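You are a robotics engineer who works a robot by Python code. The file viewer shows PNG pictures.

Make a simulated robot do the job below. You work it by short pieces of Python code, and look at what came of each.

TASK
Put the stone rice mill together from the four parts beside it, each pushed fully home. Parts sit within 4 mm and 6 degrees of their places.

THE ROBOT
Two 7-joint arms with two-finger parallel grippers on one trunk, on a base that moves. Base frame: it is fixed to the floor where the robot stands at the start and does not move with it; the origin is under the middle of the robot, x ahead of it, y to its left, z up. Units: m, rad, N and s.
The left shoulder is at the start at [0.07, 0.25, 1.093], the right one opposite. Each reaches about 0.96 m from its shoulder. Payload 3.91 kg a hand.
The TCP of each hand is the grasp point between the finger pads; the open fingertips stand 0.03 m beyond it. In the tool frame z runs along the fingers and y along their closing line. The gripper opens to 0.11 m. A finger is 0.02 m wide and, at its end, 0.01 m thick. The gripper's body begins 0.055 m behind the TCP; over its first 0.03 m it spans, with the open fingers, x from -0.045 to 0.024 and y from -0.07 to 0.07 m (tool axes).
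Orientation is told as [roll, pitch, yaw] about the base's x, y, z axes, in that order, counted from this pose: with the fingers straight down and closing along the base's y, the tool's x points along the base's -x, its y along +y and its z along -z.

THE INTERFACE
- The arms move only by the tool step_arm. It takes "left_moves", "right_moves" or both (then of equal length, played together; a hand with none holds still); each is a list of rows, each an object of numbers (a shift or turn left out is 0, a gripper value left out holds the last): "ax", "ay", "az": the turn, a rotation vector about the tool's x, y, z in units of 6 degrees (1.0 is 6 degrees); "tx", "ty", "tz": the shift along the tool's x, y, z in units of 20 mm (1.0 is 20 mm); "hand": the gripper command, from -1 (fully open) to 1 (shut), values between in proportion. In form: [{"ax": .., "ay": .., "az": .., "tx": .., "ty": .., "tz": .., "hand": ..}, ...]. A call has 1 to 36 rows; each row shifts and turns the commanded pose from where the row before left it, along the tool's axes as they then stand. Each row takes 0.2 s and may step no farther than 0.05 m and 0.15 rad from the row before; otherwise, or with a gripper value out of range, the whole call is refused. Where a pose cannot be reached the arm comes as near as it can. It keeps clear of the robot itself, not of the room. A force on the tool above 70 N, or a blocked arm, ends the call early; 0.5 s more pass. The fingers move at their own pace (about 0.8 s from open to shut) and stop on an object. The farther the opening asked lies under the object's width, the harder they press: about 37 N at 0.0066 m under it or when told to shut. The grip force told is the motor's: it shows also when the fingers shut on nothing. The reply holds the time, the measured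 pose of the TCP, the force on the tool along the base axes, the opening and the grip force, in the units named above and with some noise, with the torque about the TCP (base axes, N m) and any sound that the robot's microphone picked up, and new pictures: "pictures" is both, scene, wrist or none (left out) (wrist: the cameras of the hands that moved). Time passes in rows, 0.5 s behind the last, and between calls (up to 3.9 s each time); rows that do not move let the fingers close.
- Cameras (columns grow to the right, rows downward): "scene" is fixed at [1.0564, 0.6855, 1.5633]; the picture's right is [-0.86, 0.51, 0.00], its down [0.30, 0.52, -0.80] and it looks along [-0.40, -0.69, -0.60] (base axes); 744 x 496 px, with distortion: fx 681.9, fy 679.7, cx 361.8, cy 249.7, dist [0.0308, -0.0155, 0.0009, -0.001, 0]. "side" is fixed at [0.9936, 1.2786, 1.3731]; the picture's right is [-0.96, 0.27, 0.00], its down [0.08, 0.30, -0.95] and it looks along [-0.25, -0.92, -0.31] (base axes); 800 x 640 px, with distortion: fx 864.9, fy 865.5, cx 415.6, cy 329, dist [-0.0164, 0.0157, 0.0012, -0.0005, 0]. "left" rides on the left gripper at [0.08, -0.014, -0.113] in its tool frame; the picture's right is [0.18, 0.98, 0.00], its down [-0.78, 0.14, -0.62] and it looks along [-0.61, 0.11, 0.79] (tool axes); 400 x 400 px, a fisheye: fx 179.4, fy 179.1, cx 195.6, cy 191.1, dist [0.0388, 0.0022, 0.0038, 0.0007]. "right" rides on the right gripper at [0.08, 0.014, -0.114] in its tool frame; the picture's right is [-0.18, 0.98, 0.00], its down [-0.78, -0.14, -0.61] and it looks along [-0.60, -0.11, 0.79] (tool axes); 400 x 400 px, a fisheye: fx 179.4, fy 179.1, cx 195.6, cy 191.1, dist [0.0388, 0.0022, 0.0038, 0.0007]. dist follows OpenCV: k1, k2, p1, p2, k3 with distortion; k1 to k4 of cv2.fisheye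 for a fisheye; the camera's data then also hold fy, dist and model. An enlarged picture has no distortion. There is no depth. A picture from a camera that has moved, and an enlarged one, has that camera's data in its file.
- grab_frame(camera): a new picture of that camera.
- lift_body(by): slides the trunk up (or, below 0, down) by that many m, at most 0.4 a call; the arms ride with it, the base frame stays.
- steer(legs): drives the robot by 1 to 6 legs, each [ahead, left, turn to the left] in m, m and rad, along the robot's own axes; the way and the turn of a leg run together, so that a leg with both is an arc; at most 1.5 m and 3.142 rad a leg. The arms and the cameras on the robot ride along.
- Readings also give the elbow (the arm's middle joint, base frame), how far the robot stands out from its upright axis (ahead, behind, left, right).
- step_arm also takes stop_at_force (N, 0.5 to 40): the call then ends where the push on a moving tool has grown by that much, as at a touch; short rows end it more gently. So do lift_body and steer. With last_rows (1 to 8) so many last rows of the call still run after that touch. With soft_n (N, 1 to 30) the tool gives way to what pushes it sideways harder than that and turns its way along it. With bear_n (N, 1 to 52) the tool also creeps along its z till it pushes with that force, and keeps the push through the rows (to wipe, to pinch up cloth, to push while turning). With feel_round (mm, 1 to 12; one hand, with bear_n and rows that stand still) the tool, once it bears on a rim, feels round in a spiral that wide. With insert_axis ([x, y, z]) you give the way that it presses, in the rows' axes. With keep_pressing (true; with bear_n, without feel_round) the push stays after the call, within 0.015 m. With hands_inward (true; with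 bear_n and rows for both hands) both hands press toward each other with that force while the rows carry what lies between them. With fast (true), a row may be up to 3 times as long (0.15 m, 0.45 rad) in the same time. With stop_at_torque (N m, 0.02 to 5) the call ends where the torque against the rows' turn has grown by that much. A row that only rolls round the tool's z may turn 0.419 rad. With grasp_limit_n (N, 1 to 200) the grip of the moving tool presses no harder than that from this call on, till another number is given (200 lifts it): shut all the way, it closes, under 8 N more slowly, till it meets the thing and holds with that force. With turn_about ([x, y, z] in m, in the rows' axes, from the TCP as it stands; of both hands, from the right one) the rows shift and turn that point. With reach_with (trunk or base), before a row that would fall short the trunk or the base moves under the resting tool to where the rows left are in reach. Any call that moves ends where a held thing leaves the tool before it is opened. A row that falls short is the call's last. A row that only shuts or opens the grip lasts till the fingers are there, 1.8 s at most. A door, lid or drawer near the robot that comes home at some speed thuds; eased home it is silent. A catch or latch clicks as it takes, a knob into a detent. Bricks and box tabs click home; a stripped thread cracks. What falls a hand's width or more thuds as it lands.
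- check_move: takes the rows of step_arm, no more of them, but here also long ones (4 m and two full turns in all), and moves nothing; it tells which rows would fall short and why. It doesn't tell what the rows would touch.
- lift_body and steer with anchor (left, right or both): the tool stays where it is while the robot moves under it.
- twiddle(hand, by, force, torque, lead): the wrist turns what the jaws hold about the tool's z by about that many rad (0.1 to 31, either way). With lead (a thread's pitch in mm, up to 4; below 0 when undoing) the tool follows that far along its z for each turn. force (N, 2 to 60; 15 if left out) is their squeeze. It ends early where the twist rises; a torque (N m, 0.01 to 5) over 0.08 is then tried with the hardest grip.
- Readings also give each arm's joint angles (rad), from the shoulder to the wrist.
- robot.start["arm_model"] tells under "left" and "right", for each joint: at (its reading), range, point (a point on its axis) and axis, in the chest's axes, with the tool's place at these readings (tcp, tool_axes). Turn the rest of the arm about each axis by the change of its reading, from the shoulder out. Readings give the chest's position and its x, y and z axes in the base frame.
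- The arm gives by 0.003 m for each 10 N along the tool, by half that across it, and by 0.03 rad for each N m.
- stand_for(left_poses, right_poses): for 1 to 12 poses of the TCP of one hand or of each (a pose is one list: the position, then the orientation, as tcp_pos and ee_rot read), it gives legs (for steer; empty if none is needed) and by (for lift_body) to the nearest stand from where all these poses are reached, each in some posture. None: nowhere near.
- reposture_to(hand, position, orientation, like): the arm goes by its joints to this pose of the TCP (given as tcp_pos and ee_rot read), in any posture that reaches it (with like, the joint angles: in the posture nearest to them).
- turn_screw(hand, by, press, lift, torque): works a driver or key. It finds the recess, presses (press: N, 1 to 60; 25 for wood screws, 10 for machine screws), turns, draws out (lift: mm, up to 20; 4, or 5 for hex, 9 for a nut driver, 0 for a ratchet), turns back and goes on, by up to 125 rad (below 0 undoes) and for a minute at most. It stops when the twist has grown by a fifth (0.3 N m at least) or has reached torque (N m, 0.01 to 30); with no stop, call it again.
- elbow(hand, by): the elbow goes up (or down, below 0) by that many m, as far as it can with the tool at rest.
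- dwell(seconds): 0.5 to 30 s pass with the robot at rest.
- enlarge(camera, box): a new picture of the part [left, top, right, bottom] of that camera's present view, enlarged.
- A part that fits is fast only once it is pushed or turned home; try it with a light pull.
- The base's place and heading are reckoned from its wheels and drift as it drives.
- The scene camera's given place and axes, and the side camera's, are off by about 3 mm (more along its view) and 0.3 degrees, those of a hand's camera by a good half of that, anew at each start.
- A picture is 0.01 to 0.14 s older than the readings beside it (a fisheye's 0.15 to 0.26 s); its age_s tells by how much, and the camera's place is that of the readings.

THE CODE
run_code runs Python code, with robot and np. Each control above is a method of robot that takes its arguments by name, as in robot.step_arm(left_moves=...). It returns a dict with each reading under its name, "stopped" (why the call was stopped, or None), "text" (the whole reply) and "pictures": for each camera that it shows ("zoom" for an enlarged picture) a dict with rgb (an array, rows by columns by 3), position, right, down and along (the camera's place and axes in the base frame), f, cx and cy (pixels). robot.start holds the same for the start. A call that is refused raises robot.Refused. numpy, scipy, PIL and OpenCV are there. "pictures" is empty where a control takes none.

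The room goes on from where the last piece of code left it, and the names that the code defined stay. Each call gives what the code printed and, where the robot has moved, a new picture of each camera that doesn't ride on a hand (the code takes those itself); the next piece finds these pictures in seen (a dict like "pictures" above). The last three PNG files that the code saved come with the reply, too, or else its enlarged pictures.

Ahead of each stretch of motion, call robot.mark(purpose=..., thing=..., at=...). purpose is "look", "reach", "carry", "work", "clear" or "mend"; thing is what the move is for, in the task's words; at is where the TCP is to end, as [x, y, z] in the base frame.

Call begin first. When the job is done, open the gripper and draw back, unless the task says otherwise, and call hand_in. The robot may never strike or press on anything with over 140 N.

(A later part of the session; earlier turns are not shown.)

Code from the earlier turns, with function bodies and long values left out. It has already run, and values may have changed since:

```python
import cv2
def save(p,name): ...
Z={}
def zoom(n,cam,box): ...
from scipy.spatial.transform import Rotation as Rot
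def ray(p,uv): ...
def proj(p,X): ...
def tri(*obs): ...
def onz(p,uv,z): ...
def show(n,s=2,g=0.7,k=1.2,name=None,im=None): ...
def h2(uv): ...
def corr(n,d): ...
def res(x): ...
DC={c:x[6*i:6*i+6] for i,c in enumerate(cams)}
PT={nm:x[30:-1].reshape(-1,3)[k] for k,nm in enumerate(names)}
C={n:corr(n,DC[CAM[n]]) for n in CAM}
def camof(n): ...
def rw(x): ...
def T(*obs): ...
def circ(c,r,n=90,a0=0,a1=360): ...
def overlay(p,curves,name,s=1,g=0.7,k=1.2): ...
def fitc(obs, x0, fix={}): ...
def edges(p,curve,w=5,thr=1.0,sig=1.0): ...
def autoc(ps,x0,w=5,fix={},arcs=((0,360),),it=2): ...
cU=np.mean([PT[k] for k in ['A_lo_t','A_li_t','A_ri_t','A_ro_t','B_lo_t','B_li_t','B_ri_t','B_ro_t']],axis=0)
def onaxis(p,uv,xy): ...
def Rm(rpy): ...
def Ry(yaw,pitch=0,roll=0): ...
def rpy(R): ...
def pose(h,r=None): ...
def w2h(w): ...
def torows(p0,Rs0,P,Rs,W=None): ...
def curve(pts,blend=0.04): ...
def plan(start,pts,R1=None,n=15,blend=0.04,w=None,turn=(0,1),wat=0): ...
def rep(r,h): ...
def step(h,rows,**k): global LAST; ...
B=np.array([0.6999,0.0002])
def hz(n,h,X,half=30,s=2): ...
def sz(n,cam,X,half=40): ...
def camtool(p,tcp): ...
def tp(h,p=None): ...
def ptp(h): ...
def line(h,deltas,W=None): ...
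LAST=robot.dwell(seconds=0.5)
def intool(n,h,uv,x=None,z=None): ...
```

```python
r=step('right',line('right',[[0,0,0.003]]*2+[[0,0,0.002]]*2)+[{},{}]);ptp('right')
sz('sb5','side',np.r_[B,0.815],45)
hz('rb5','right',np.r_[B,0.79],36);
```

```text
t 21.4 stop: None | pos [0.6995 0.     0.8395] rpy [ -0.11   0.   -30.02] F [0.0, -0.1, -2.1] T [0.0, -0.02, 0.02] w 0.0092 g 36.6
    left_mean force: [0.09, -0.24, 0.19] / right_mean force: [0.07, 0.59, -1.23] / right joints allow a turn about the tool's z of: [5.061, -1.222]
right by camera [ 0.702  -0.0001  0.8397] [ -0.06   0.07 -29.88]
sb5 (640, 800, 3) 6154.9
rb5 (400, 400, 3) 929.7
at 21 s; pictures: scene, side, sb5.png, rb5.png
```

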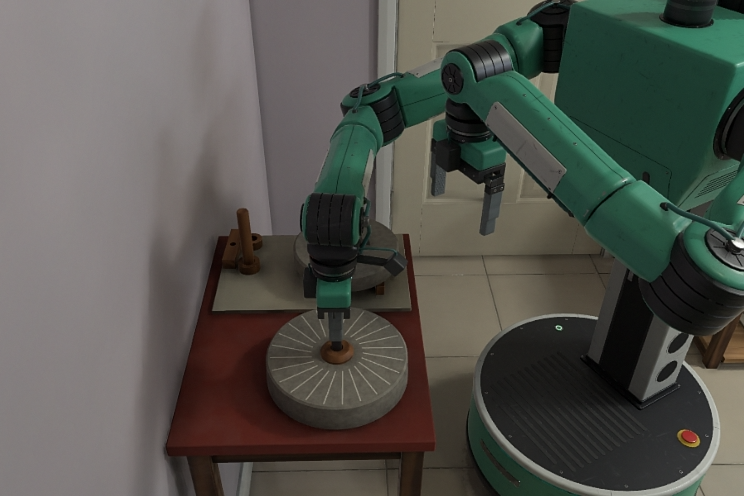

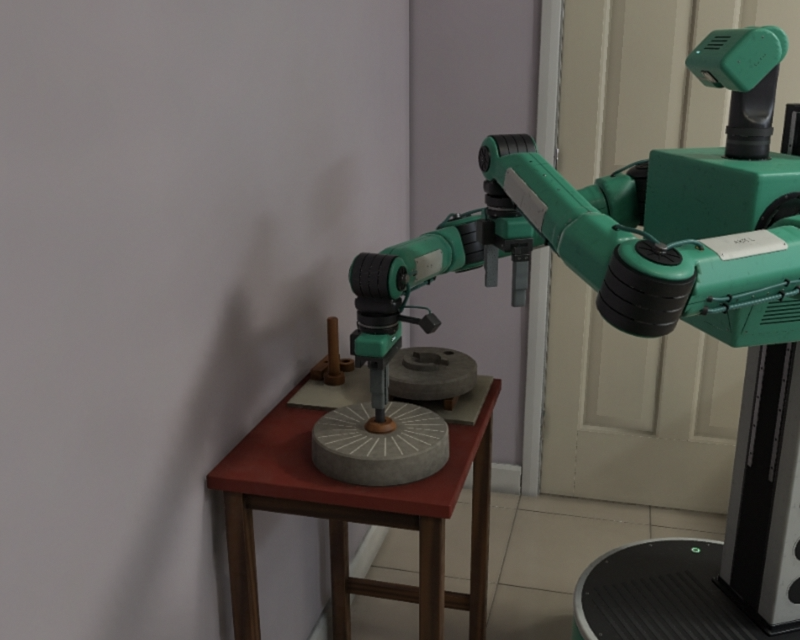

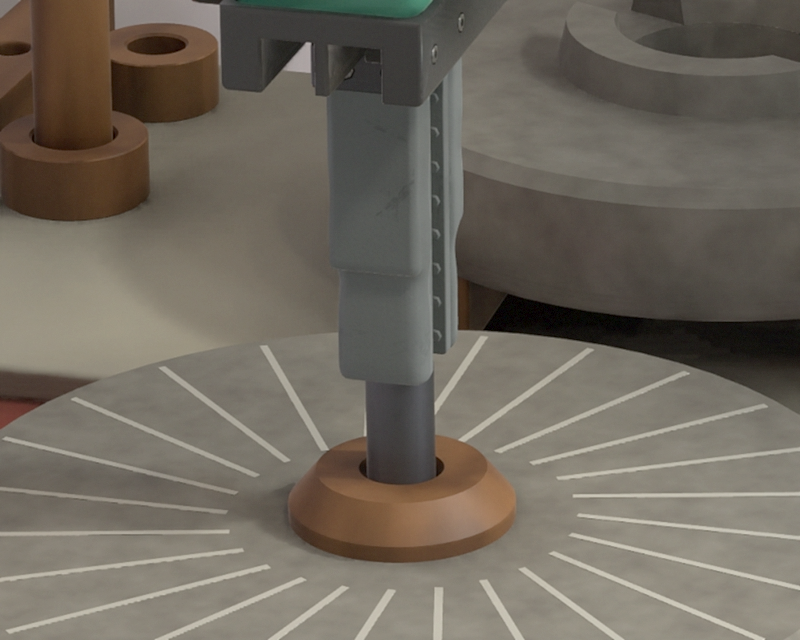

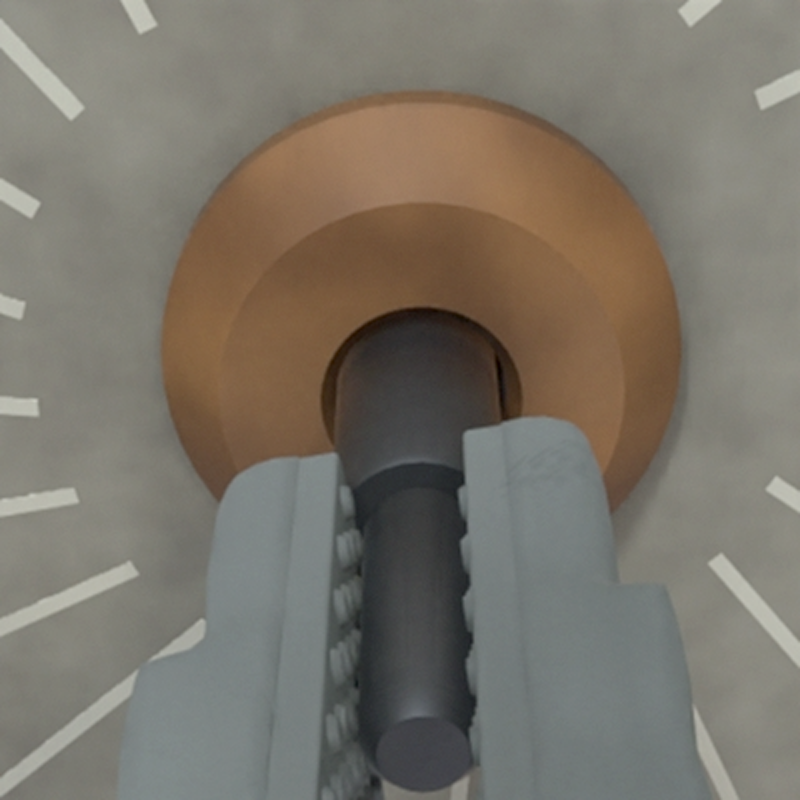

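```python
for n,a,b,c,d in[('rs3',(451,702),(441,373),(499,341),(353,366)),('rb2',(422,726),(412,436),(463,408),(336,431)),('rb3',(436,734),(424,441),(476,409),(349,432)),('rb4',(423,744),(412,451),(463,420),(336,442)),('rb5',(423,754),(412,462),(464,431),(336,453))]: print(n,intool(n,'right',a,x=0),intool(n,'right',b,x=0.008),intool(n,'right',c,x=0.01),intool(n,'right',d,x=0.01))
im=Z['rb1']['rgb'][130:220,150:260].astype(float);save(cv2.resize(np.clip((im/255)**0.45*255*1.6,0,255).astype(np.uint8),None,fx=7,fy=7,interpolation=cv2.INTER_CUBIC),'o1.png')
print('batten top',T(('b',(486,362)),('d',(508,472))),T(('b',(517,400)),('d',(559,546))),T(('b',(484,400)),('d',(507,542))))
zoom('bt','side',[425,378,475,418]);show('bt',1,g=0.55,k=1.5);C['bt']=corr('bt',DC['side'])
```

```text
rs3 [ 0.      0.0007 -0.0012] [0.008  0.0016 0.0293] [0.01   0.0062 0.0289] [ 0.01   -0.0047  0.0288]
rb2 [ 0.      0.0006 -0.0013] [0.008  0.0014 0.0295] [0.01   0.0061 0.029 ] [ 0.01   -0.0047  0.0287]
rb3 [ 0.      0.0008 -0.0023] [0.008  0.0014 0.0286] [0.01   0.0062 0.0289] [ 0.01   -0.0046  0.0285]
rb4 [ 0.      0.0007 -0.0023] [0.008  0.0014 0.0287] [0.01   0.0061 0.0288] [ 0.01   -0.0047  0.0287]
rb5 [ 0.      0.0007 -0.0023] [0.008  0.0014 0.0288] [0.01   0.0062 0.0289] [ 0.01   -0.0048  0.0287]
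batten top (array([ 0.5488, -0.128 ,  0.7534]), array([0.0213, 0.0213])) (array([ 0.5365, -0.1191,  0.7322]), array([0.6101, 0.6101])) (array([ 0.5495, -0.1273,  0.7316]), array([0.4625, 0.4625]))
bt (640, 800, 3) 13146.8
at 21 s; pictures: o1.png, bt.png
```

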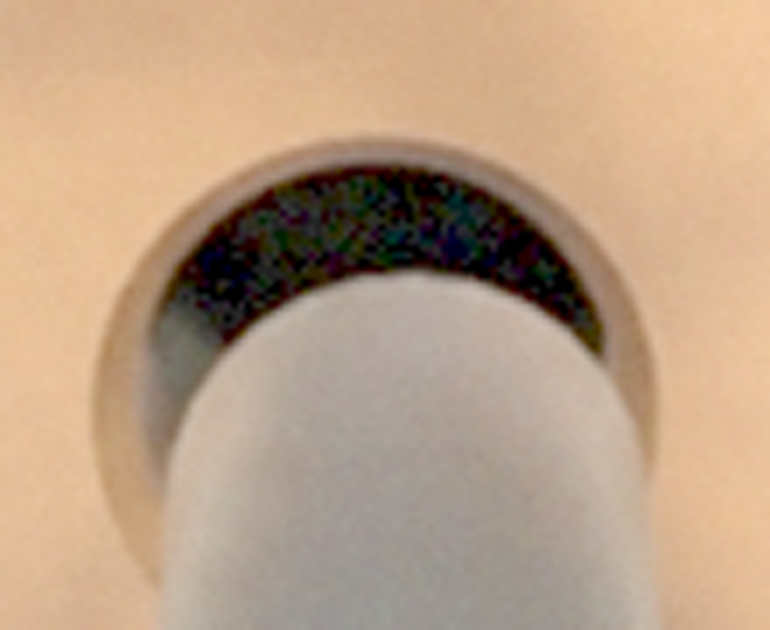

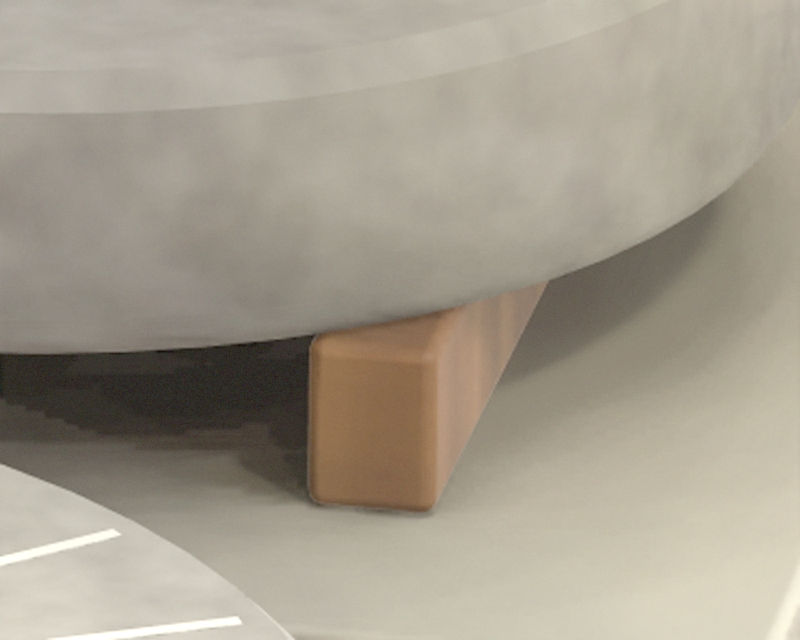

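```python
robot.mark(purpose='work',thing='spindle of the rice mill',at=[*B,0.835])
d=[[0,0,z/1000] for z in (3,7,10,8,4,1,-1,-4,-7,-8,-7,-5,-3,-2)]
r=step('right',line('right',d))
r=step('right',[{}]*10,bear_n=50);ptp('right')
sz('sb6','side',np.r_[B,0.815],45)
```

```text
t 24.4 stop: None | pos [ 0.6998 -0.0007  0.8354] rpy [ -0.06   0.   -30.02] F [1.4, 0.7, 1.4] T [0.02, -0.06, 0.0] w 0.0092 g 36.5
    right joints allow a turn about the tool's z of: [5.061, -1.222]
t 26.6 stop: None | pos [ 0.6998 -0.0004  0.8351] rpy [  0.06  -0.17 -29.91] F [-3.3, -2.1, 49.1] T [-0.19, 0.27, -0.01] w 0.0092 g 36.6
    left_mean force: [-0.04, 0.08, -0.01] / right_mean force: [-2.35, -1.69, 38.85] / right joints allow a turn about the tool's z of: [5.061, -1.222]
right by camera [ 0.7015 -0.0004  0.835 ] [  0.17  -0.25 -29.74]
sb6 (640, 800, 3) 6154.9
at 27 s; pictures: scene, side, sb6.png
```

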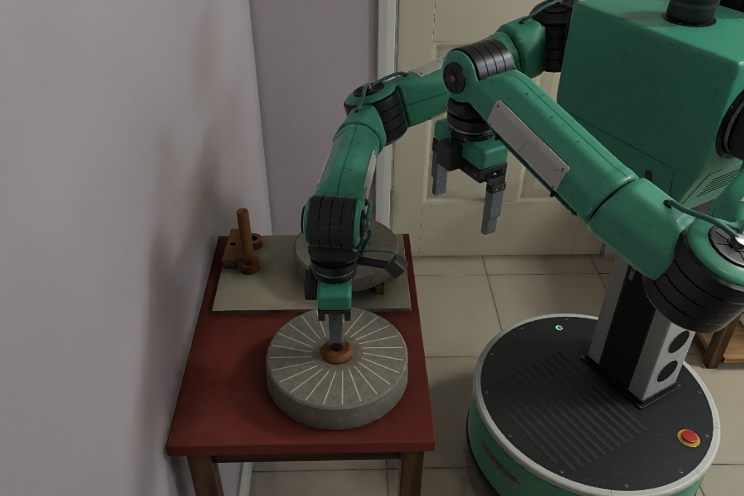

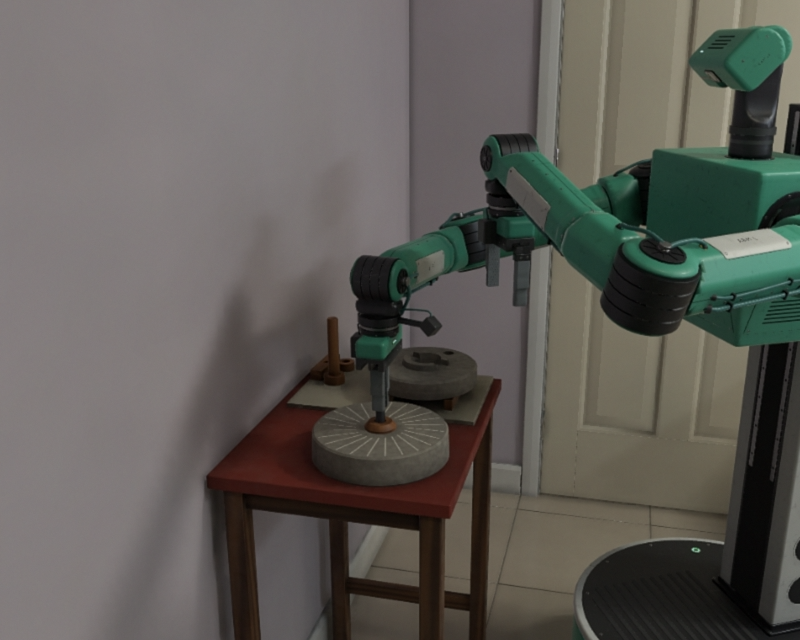

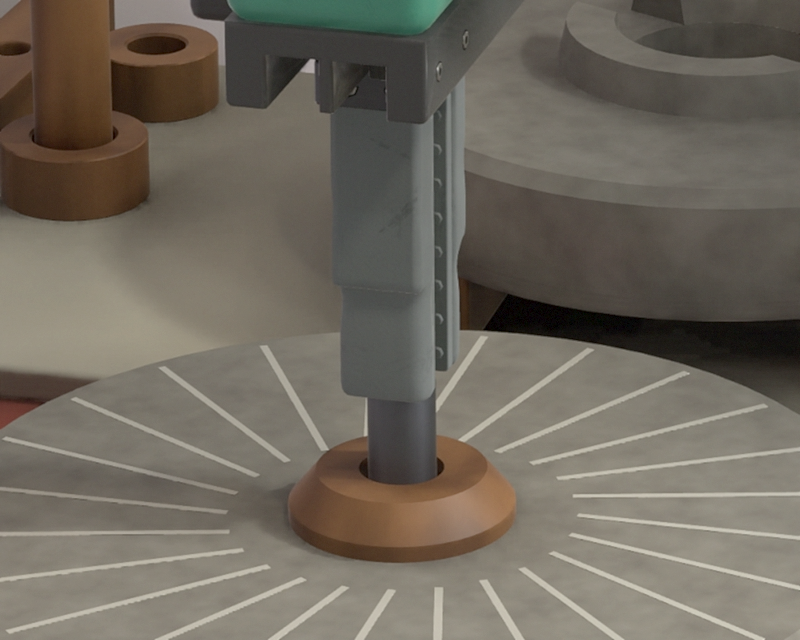

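```python
r=step('right',line('right',[[0,0,0.005]]*4))
z0=r['right_tcp_pos'][2];F=r['right_contact_force'][2]
dz=(F+3.5)/2.2/1000
r=step('right',line('right',[[0,0,dz/4]]*4)+[{},{}])
sz('sb7','side',np.r_[B,0.815],45)
```

```text
t 27.6 stop: None | pos [ 0.7    -0.0004  0.8352] rpy [  0.06  -0.06 -30.02] F [-1.0, 0.8, 10.6] T [0.03, 0.0, -0.03] w 0.0092 g 36.7
    right joints allow a turn about the tool's z of: [4.887, -1.222]
t 28.9 stop: None | pos [ 0.6998 -0.0006  0.8359] rpy [ -0.06  -0.06 -30.02] F [1.5, 0.7, -1.7] T [0.07, -0.12, 0.01] w 0.0092 g 37.1
    left_mean force: [0.01, 0.06, -0.42] / right_mean force: [1.19, 0.86, -1.76] / right joints allow a turn about the tool's z of: [5.061, -1.222]
sb7 (640, 800, 3) 6154.9
at 29 s; pictures: scene, side, sb7.png
```

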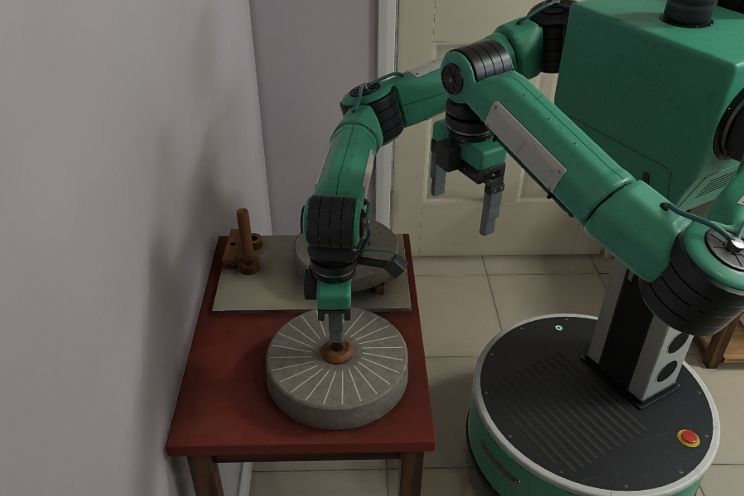

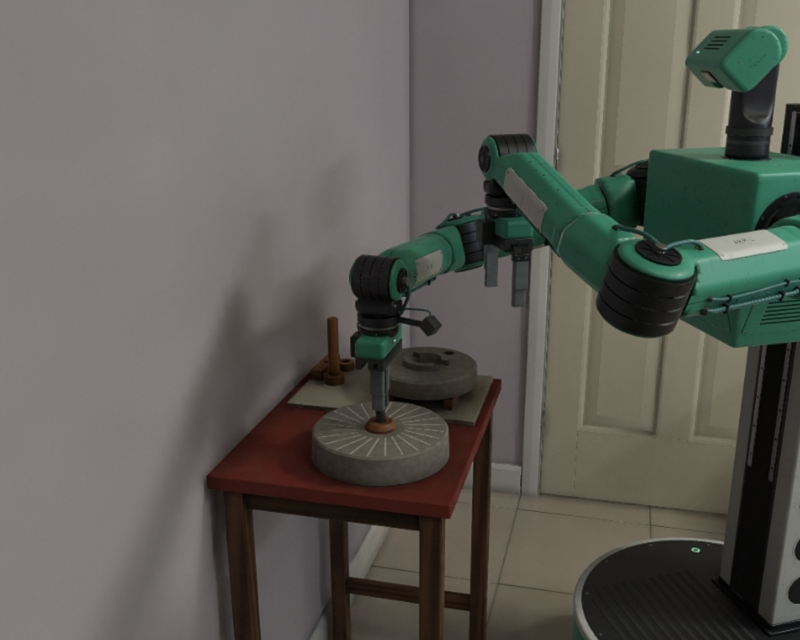

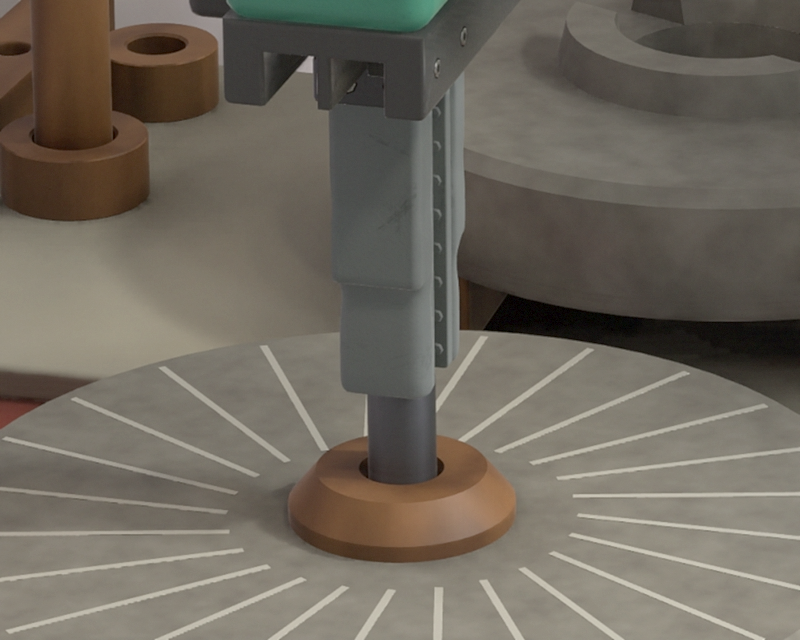

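```python
pL,RL=tp('left',Z['left0'])
for nm,o in [('rail bottom corner',(('hf',(443,188)),('hl',(414,436)))),('rail top corner',(('hf',(594,68)),('hl',(498,391)))),('finger mount',(('hf',(587,187)),('hl',(488,438)))),('finger step',(('hf',(556,368)),('hl',(477,545)))),('wrist cap',(('hr',(311,108)),('hl',(346,151)))),('box corner',(('hr',(305,333)),('hl',(347,411))))]:
    X,e=T(*o);print(nm,RL.T@(X-pL),e)
U=cU[:2].copy()
def two(c,phi,z,r=0.0635):
    u=np.array([np.cos(np.radians(phi)),np.sin(np.radians(phi))])
    return (np.r_[c+r*u,z],Ry(phi-90)),(np.r_[c-r*u,z],Ry(phi-90))
for ph0,ph1 in[(90,75),(80,80),(70,70)]:
    seq=[two(U,ph0,0.86),two(U,ph0,0.798),two(U,ph0,0.905),two(B,ph1,0.905),two(B,ph1,0.815)]
    L=[pose('left'),pose('left')]+[s[0] for s in seq];Rr=[(np.r_[B,0.9],Ry(-30)),(seq[0][1][0]+[0,0,0.04],seq[0][1][1])]+[s[1] for s in seq]
    print(ph0,ph1,robot.check_move(left_moves=torows(*pose('left'),*zip(*L)),right_moves=torows(*pose('right'),*zip(*Rr)))['text'])
for yaw in (36,20):
    print(yaw,robot.check_move(right_moves=torows(*pose('right'),[np.r_[B,0.9],np.r_[B,0.84]],[Ry(yaw,-15)]*2))['text'])
print(Ry(0,-15)[:,2],LAST['right_joint angles'])
```

```text
rail bottom corner [-0.0218  0.054  -0.0549] [0.5622 0.5622]
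rail top corner [ 0.0227  0.0533 -0.075 ] [0.6938 0.6938]
finger mount [ 0.01    0.0709 -0.055 ] [0.3459 0.3459]
finger step [ 0.0075  0.0706 -0.0012] [0.9769 0.9769]
wrist cap [-0.0423  0.0017 -0.1894] [0.209 0.209]
box corner [-0.043   0.0135 -0.06  ] [0.2551 0.2551]
90 75 every row is in reach
80 80 every row is in reach
70 70 every row is in reach
36 every row is in reach
20 every row is in reach
[ 0.2588  0.     -0.9659] [1.347, 0.141, -1.346, 1.112, -1.861, 1.637, -1.684]
at 29 s; pictures: scene, side
```

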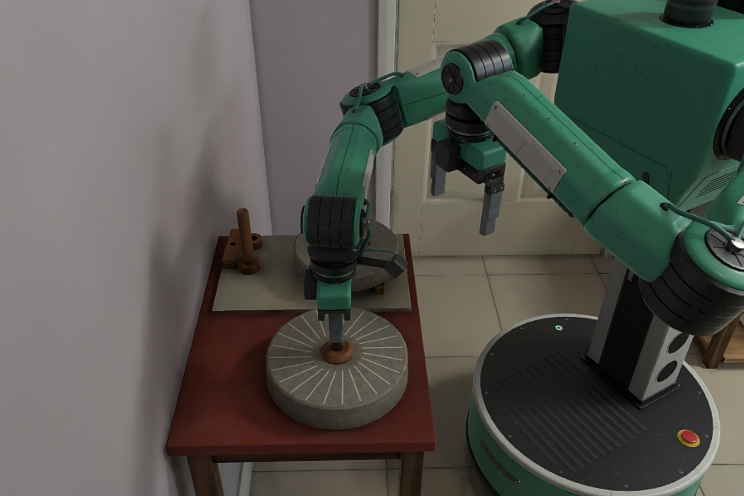

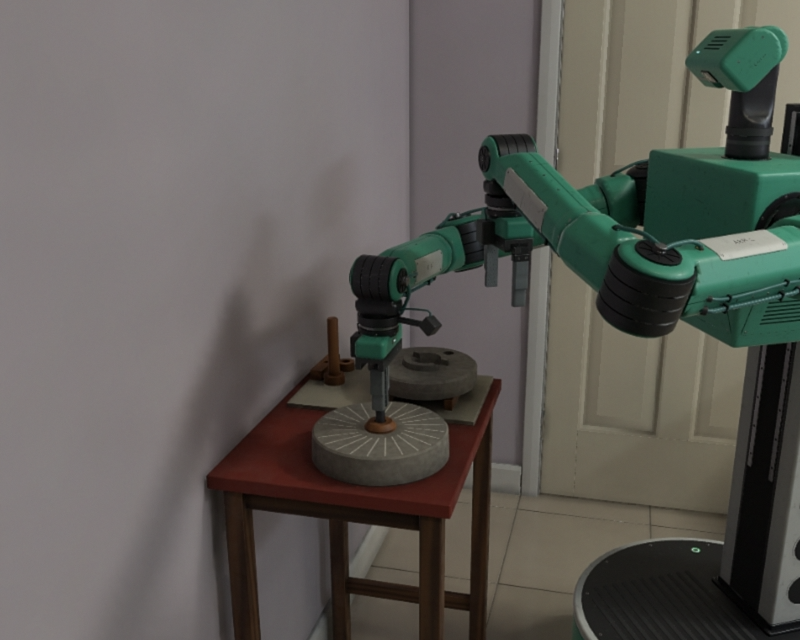

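```python
PH0,PH1=85,73
robot.mark(purpose='work',thing='spindle of the rice mill',at=[*B,0.835])
r=step('right',line('right',[[0.0003,0.0002,-0.0015],[0.0002,0.0001,-0.0015]]))
robot.mark(purpose='clear',thing='spindle of the rice mill',at=[*B,0.88])
r=step('right',[{'hand':w2h(0.03)}])
(pl,Rl),(pr,Rr)=two(U,PH0,0.845,0.063)
st=pose('right');st=(st[0]-[0,0,0.0],st[1])
rr=plan(st,[np.r_[B,0.905],pr+[0,0,0.06],pr],Rr,n=20,blend=[0.035,0.05],w=0.086,turn=(0.1,0.8),wat=0.05)+[{}]*5
rl=[{}]*10+plan(pose('left'),[pl+[0,0.012,0.06],pl],Rl,n=15,blend=0.05,w=0.086)
print(robot.check_move(left_moves=rl,right_moves=rr)['text'])
def step2(rl,rr,**k):
    global LAST
    LAST=robot.step_arm(left_moves=rl,right_moves=rr,**k);rep(LAST,'left');rep(LAST,'right');return LAST
robot.mark(purpose='reach',thing='upper stone of the rice mill',at=list(map(float,two(U,PH0,0.799,0.063)[1][0])))
r=step2(rl,rr);ptp('left');ptp('right');print(pl,pr)
hz('lu1','left',np.r_[U+[0,0.03],0.79],75)
hz('ru1','right',np.r_[U-[0,0.03],0.79],75)
sz('cu1','scene',np.r_[U,0.83],70)
```

```text
t 29.5 stop: None | pos [ 0.7003 -0.0007  0.8353] rpy [ -0.06   0.   -30.02] F [0.8, -0.6, 2.4] T [-0.01, -0.03, -0.01] w 0.0092 g 36.7
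    right joints allow a turn about the tool's z of: [5.061, -1.222]
t 30.5 stop: None | pos [ 0.6994 -0.0026  0.8348] rpy [ -0.17   0.17 -30.02] F [-0.5, 0.1, -0.7] T [-0.02, 0.02, 0.02] w 0.0302 g 0.1
    left_mean force: [-0.11, 0.17, -0.33] / right_mean force: [-0.42, 0.44, -0.12] / right joints allow a turn about the tool's z of: [5.061, -1.222]
every row is in reach
t 36.7 stop: None | pos [ 0.5622 -0.1614  0.8455] rpy [ 0.34 -0.23 -4.64] F [0.7, -0.1, 0.6] T [-0.01, -0.01, -0.01] w 0.086 g 0.0
    left joints allow a turn about the tool's z of: [1.047, -1.047] / right joints allow a turn about the tool's z of: [1.047, -0.873]
t 36.7 stop: None | pos [ 0.5524 -0.2867  0.8425] rpy [ 0.06 -0.4  -5.27] F [0.2, -0.3, 0.9] T [0.03, -0.03, -0.01] w 0.0861 g 0.0
    left joints allow a turn about the tool's z of: [1.047, -1.047] / right joints allow a turn about the tool's z of: [1.047, -0.873]
left by camera [ 0.562  -0.162   0.8452] [ 0.27 -0.09 -4.82]
right by camera [ 0.5535 -0.286   0.8434] [ 0.19 -0.27 -5.22]
[ 0.562  -0.1627  0.845 ] [ 0.551  -0.2882  0.845 ]
lu1 (400, 400, 3) 370.1
ru1 (400, 400, 3) 377.8
cu1 (500, 744, 3) 2429.9
at 37 s; pictures: scene, side, lu1.png, ru1.png, cu1.png
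```

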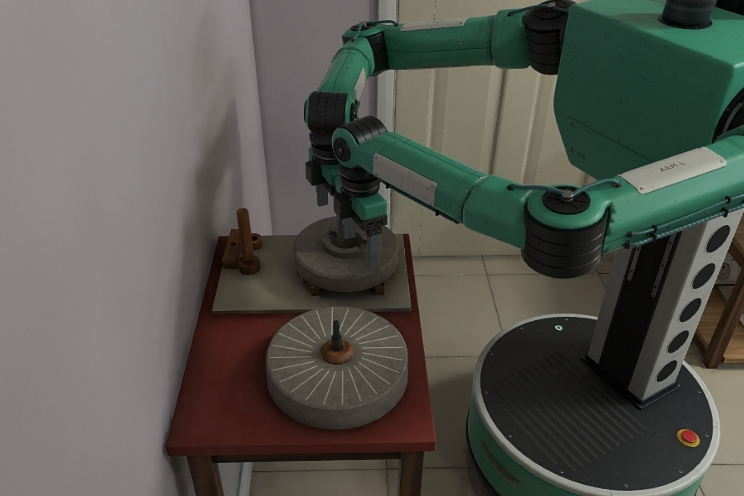

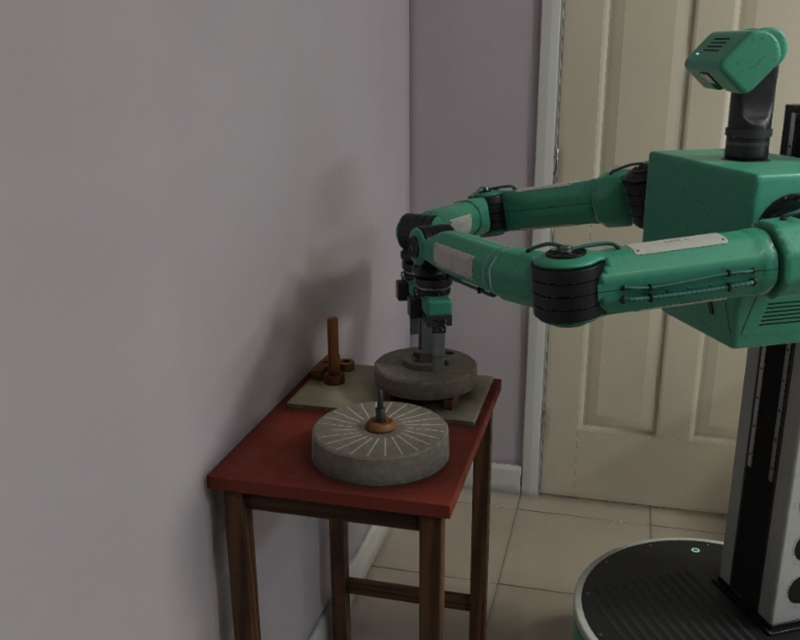

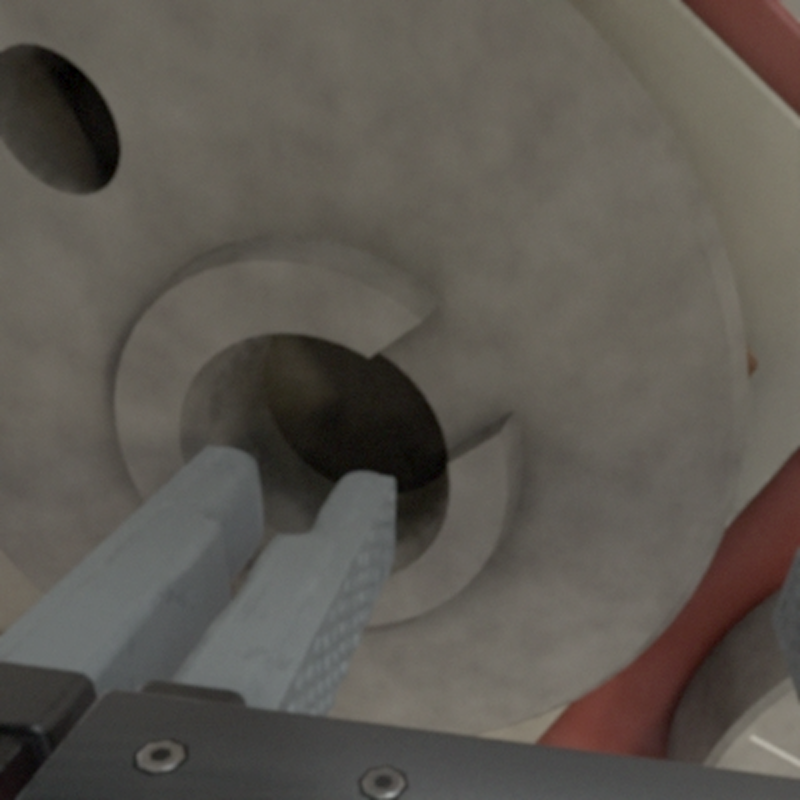

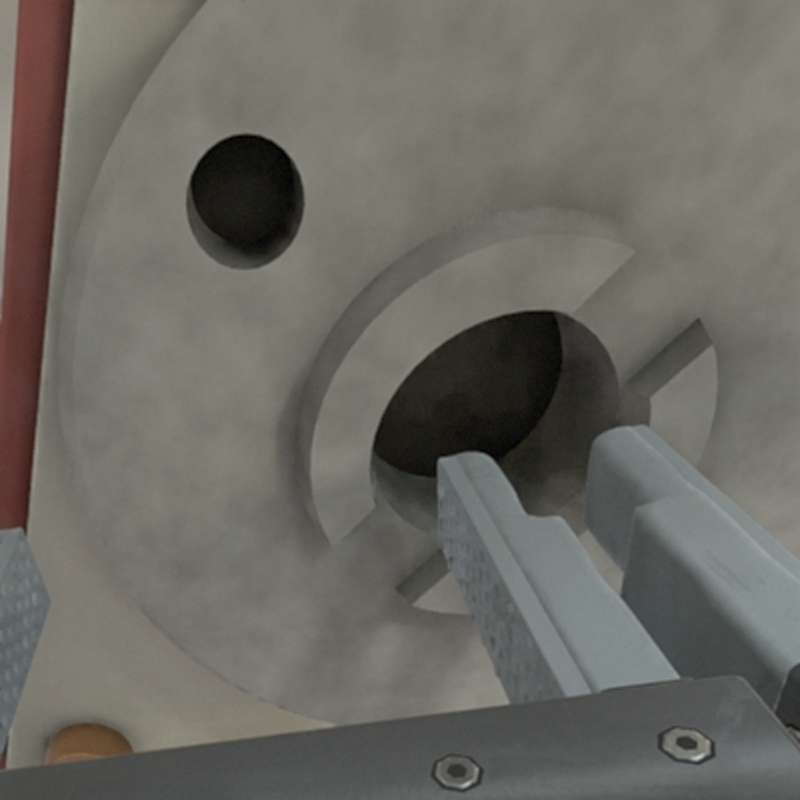

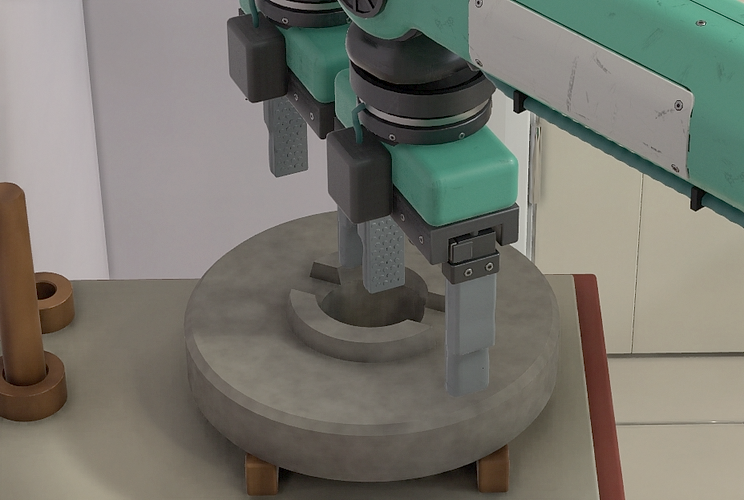

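```python
for n,h,o in[('lu1','left',{'A_ri_t':(370,359),'A_ro_t':(424,321),'B_ri_t':(448,463),'B_ro_t':(505,427)}),('ru1','right',{'B_ro_t':(713,345),'B_lo_t':(413,606),'A_lo_t':(330,546),'B_ri_t':(649,400)})]:
    P,R=tp(h,Z[n]);d=np.array([onz(n,h2(uv),PT[k][2])-PT[k] for k,uv in o.items()]);print(h,d,'centre in tool',R.T@(cU+d.mean(0)-P))
    print(autoc([Z[n]],[*(PT['hhole']+d.mean(0)),0.0115],w=6,fix={2:0.7893}))
print(intool('lu1','left',(395,477),x=0.01),intool('ru1','right',(438,460),x=0.01))
sz('sb8','side',np.r_[B,0.815],45)
```

```text
left [[-0.      0.0009  0.    ]
 [-0.0002  0.001   0.    ]
 [-0.0012  0.0005  0.    ]
 [-0.0023  0.0016  0.    ]] centre in tool [ 0.0013 -0.063   0.0447]
(array([ 0.4965, -0.2673,  0.7893,  0.0111]), np.float64(0.0805818312248549), 45)
right [[0.002  0.0022 0.    ]
 [0.0018 0.0015 0.    ]
 [0.0015 0.0011 0.    ]
 [0.002  0.0018 0.    ]] centre in tool [0.001  0.0622 0.0434]
(array([ 0.4979, -0.2672,  0.7893,  0.0113]), np.float64(0.055217798575958245), 60)
[ 0.01   -0.0432  0.0306] [0.01   0.0443 0.0283]
sb8 (640, 800, 3) 6154.9
at 37 s; pictures: sb8.png
```

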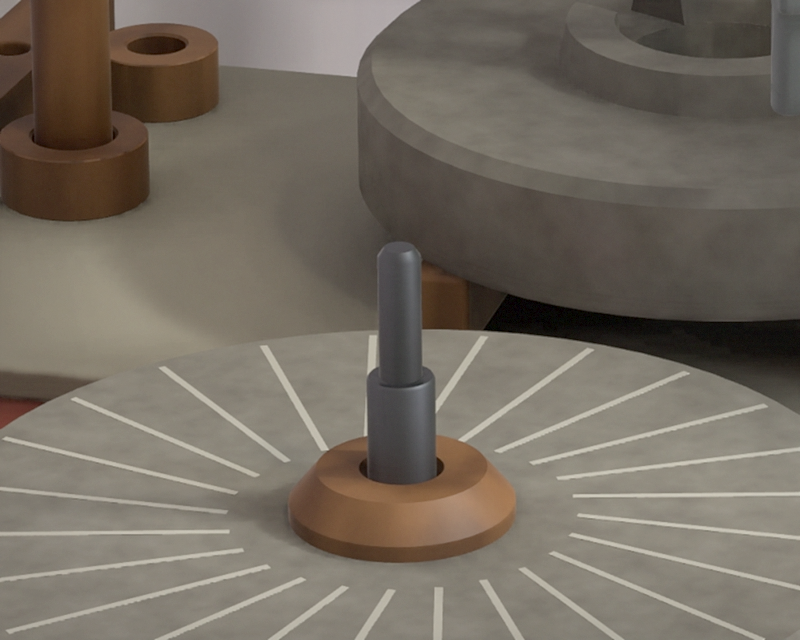

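```python
print('spindle',onaxis(C['sb8'],(401,376),B),onaxis(C['sb8'],(399,245),B))
sl,sr=pose('left'),pose('right')
rl=plan(sl,[sl[0]+[-0.001,0.0002,-0.0455]],Ry(PH0-90),n=7)+[{'hand':1}]
rr=plan(sr,[sr[0]+[-0.001,-0.0013,-0.045]],Ry(PH0-90),n=7)+[{'hand':1}]
r=step2(rl,rr);ptp('left');ptp('right')
hz('lu2','left',np.r_[U+[0,0.03],0.79],75)
hz('ru2','right',np.r_[U-[0,0.03],0.79],75)
sz('su2','side',np.r_[U,0.80],55)
```

```text
spindle (0.0, 0.8061) (0.0001, 0.8387)
t 39.3 stop: None | pos [ 0.5594 -0.1615  0.7998] rpy [-0.17  0.06 -4.81] F [0.3, -3.5, 1.1] T [-0.04, -0.03, 0.31] w 0.0731 g 36.5
    left joints allow a turn about the tool's z of: [1.047, -1.047] / right joints allow a turn about the tool's z of: [1.047, -0.873]
t 39.3 stop: None | pos [ 0.5509 -0.2878  0.7969] rpy [-0.23  0.11 -5.67] F [2.5, 0.7, -0.6] T [0.02, 0.01, -0.28] w 0.0733 g 36.1
    left joints allow a turn about the tool's z of: [1.047, -1.047] / right joints allow a turn about the tool's z of: [1.047, -0.873]
left by camera [ 0.5599 -0.1624  0.7996] [-0.26  0.08 -5.04]
right by camera [ 0.552  -0.2866  0.7985] [-0.15  0.15 -5.33]
lu2 (400, 400, 3) 385.8
ru2 (400, 400, 3) 390.9
su2 (640, 800, 3) 5037.1
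at 39 s; pictures: scene, side, lu2.png, ru2.png, su2.png
```

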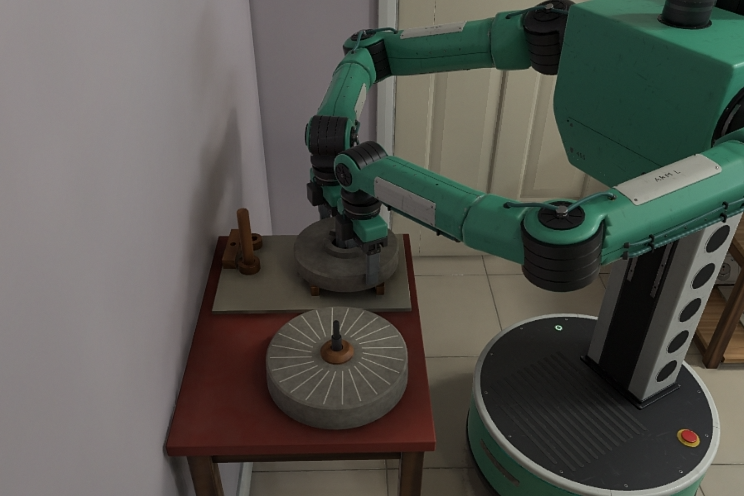

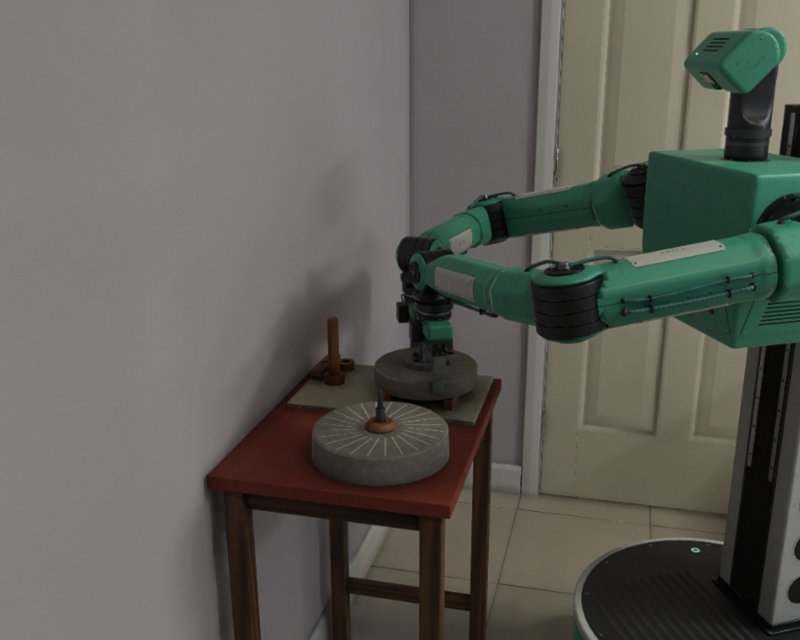

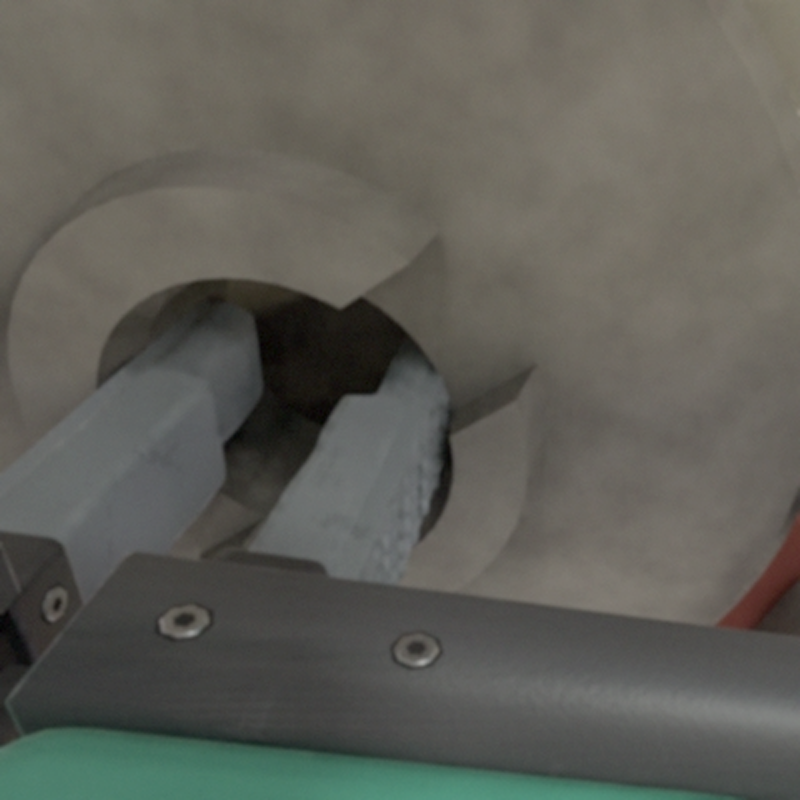

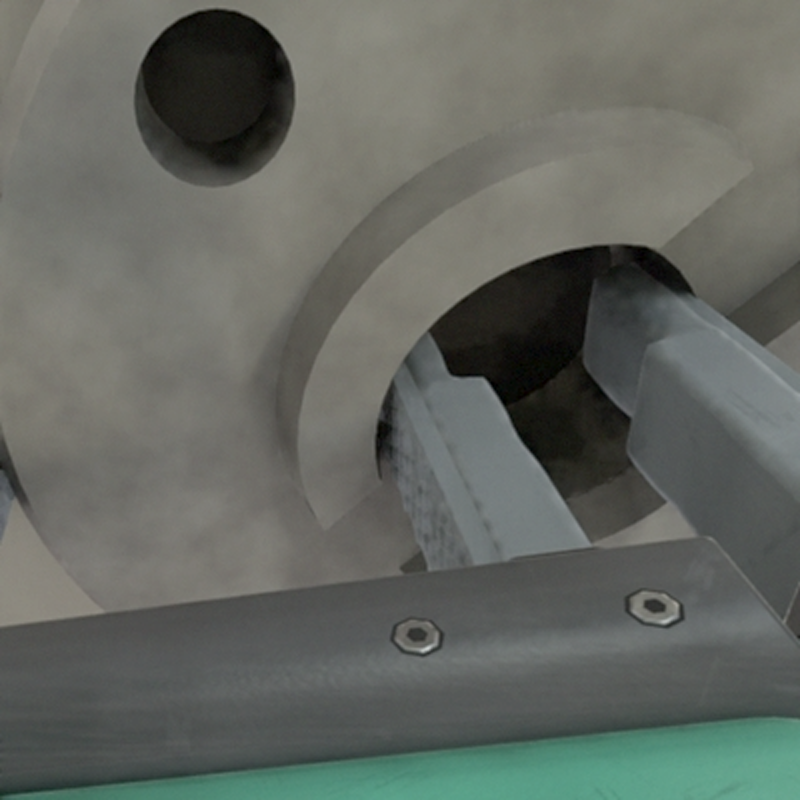

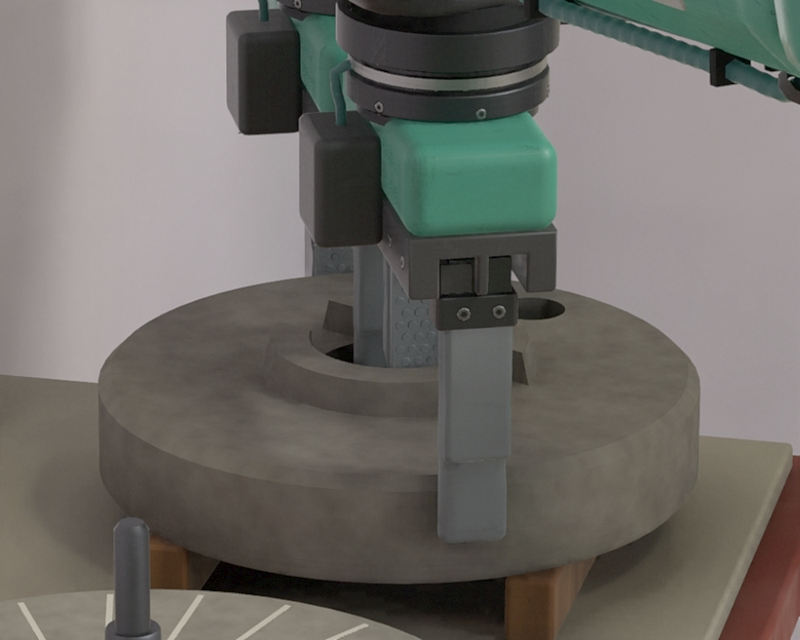

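```python
def plan2(offs,dyaw=0,n=15,blend=0.04,turn=(0,1),rv=None):
    sl,sr=pose('left'),pose('right');c=(sl[0]+sr[0])/2
    out,s=curve([np.zeros(3)]+list(offs),blend)
    t=np.arange(1,n+1)/n;u=0.5-0.5*np.cos(np.pi*t)
    P=np.stack([np.interp(u*s[-1],s,out[:,k]) for k in range(3)],1)
    v=np.clip((u-turn[0])/(turn[1]-turn[0]),0,1)
    rv=np.radians([0,0,dyaw] if rv is None else rv)
    Q=[Rot.from_rotvec(rv*a).as_matrix() for a in v]
    return [torows(*st,[c+p+q@(st[0]-c) for p,q in zip(P,Q)],[q@st[1] for q in Q]) for st in(sl,sr)]
def fixedzoom(n,h,box): zoom(n,h,box);show(n)
fixedzoom('rh0','right',[140,70,290,220])
C0=(pose('left')[0]+pose('right')[0])/2;print(C0)
robot.mark(purpose='carry',thing='upper stone of the rice mill',at=list(map(float,two(B,PH1,0.816,0.063)[1][0])))
r=step2(*plan2([[0,0,0.022]],n=6))
fixedzoom('rh1','right',[140,70,290,220])
sz('su3','side',np.r_[U,0.80],55)
```

```text
rh0 (400, 400, 3) 382.4
[ 0.5552 -0.2247  0.7984]
t 40.9 stop: None | pos [ 0.5614 -0.1624  0.8199] rpy [-0.4   0.46 -4.93] F [-2.0, -2.0, -10.2] T [-0.14, 0.07, 0.28] w 0.0731 g 35.8
    left joints allow a turn about the tool's z of: [1.047, -1.047] / right joints allow a turn about the tool's z of: [1.047, -0.873]
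t 40.9 stop: None | pos [ 0.5509 -0.2881  0.8173] rpy [-0.29  0.29 -5.84] F [2.2, 1.5, -13.9] T [-0.11, 0.01, -0.52] w 0.0733 g 36.9
    left joints allow a turn about the tool's z of: [1.047, -1.047] / right joints allow a turn about the tool's z of: [1.047, -0.873]
rh1 (400, 400, 3) 382.4
su3 (640, 800, 3) 5037.1
at 41 s; pictures: scene, side, rh0.png, rh1.png, su3.png
```

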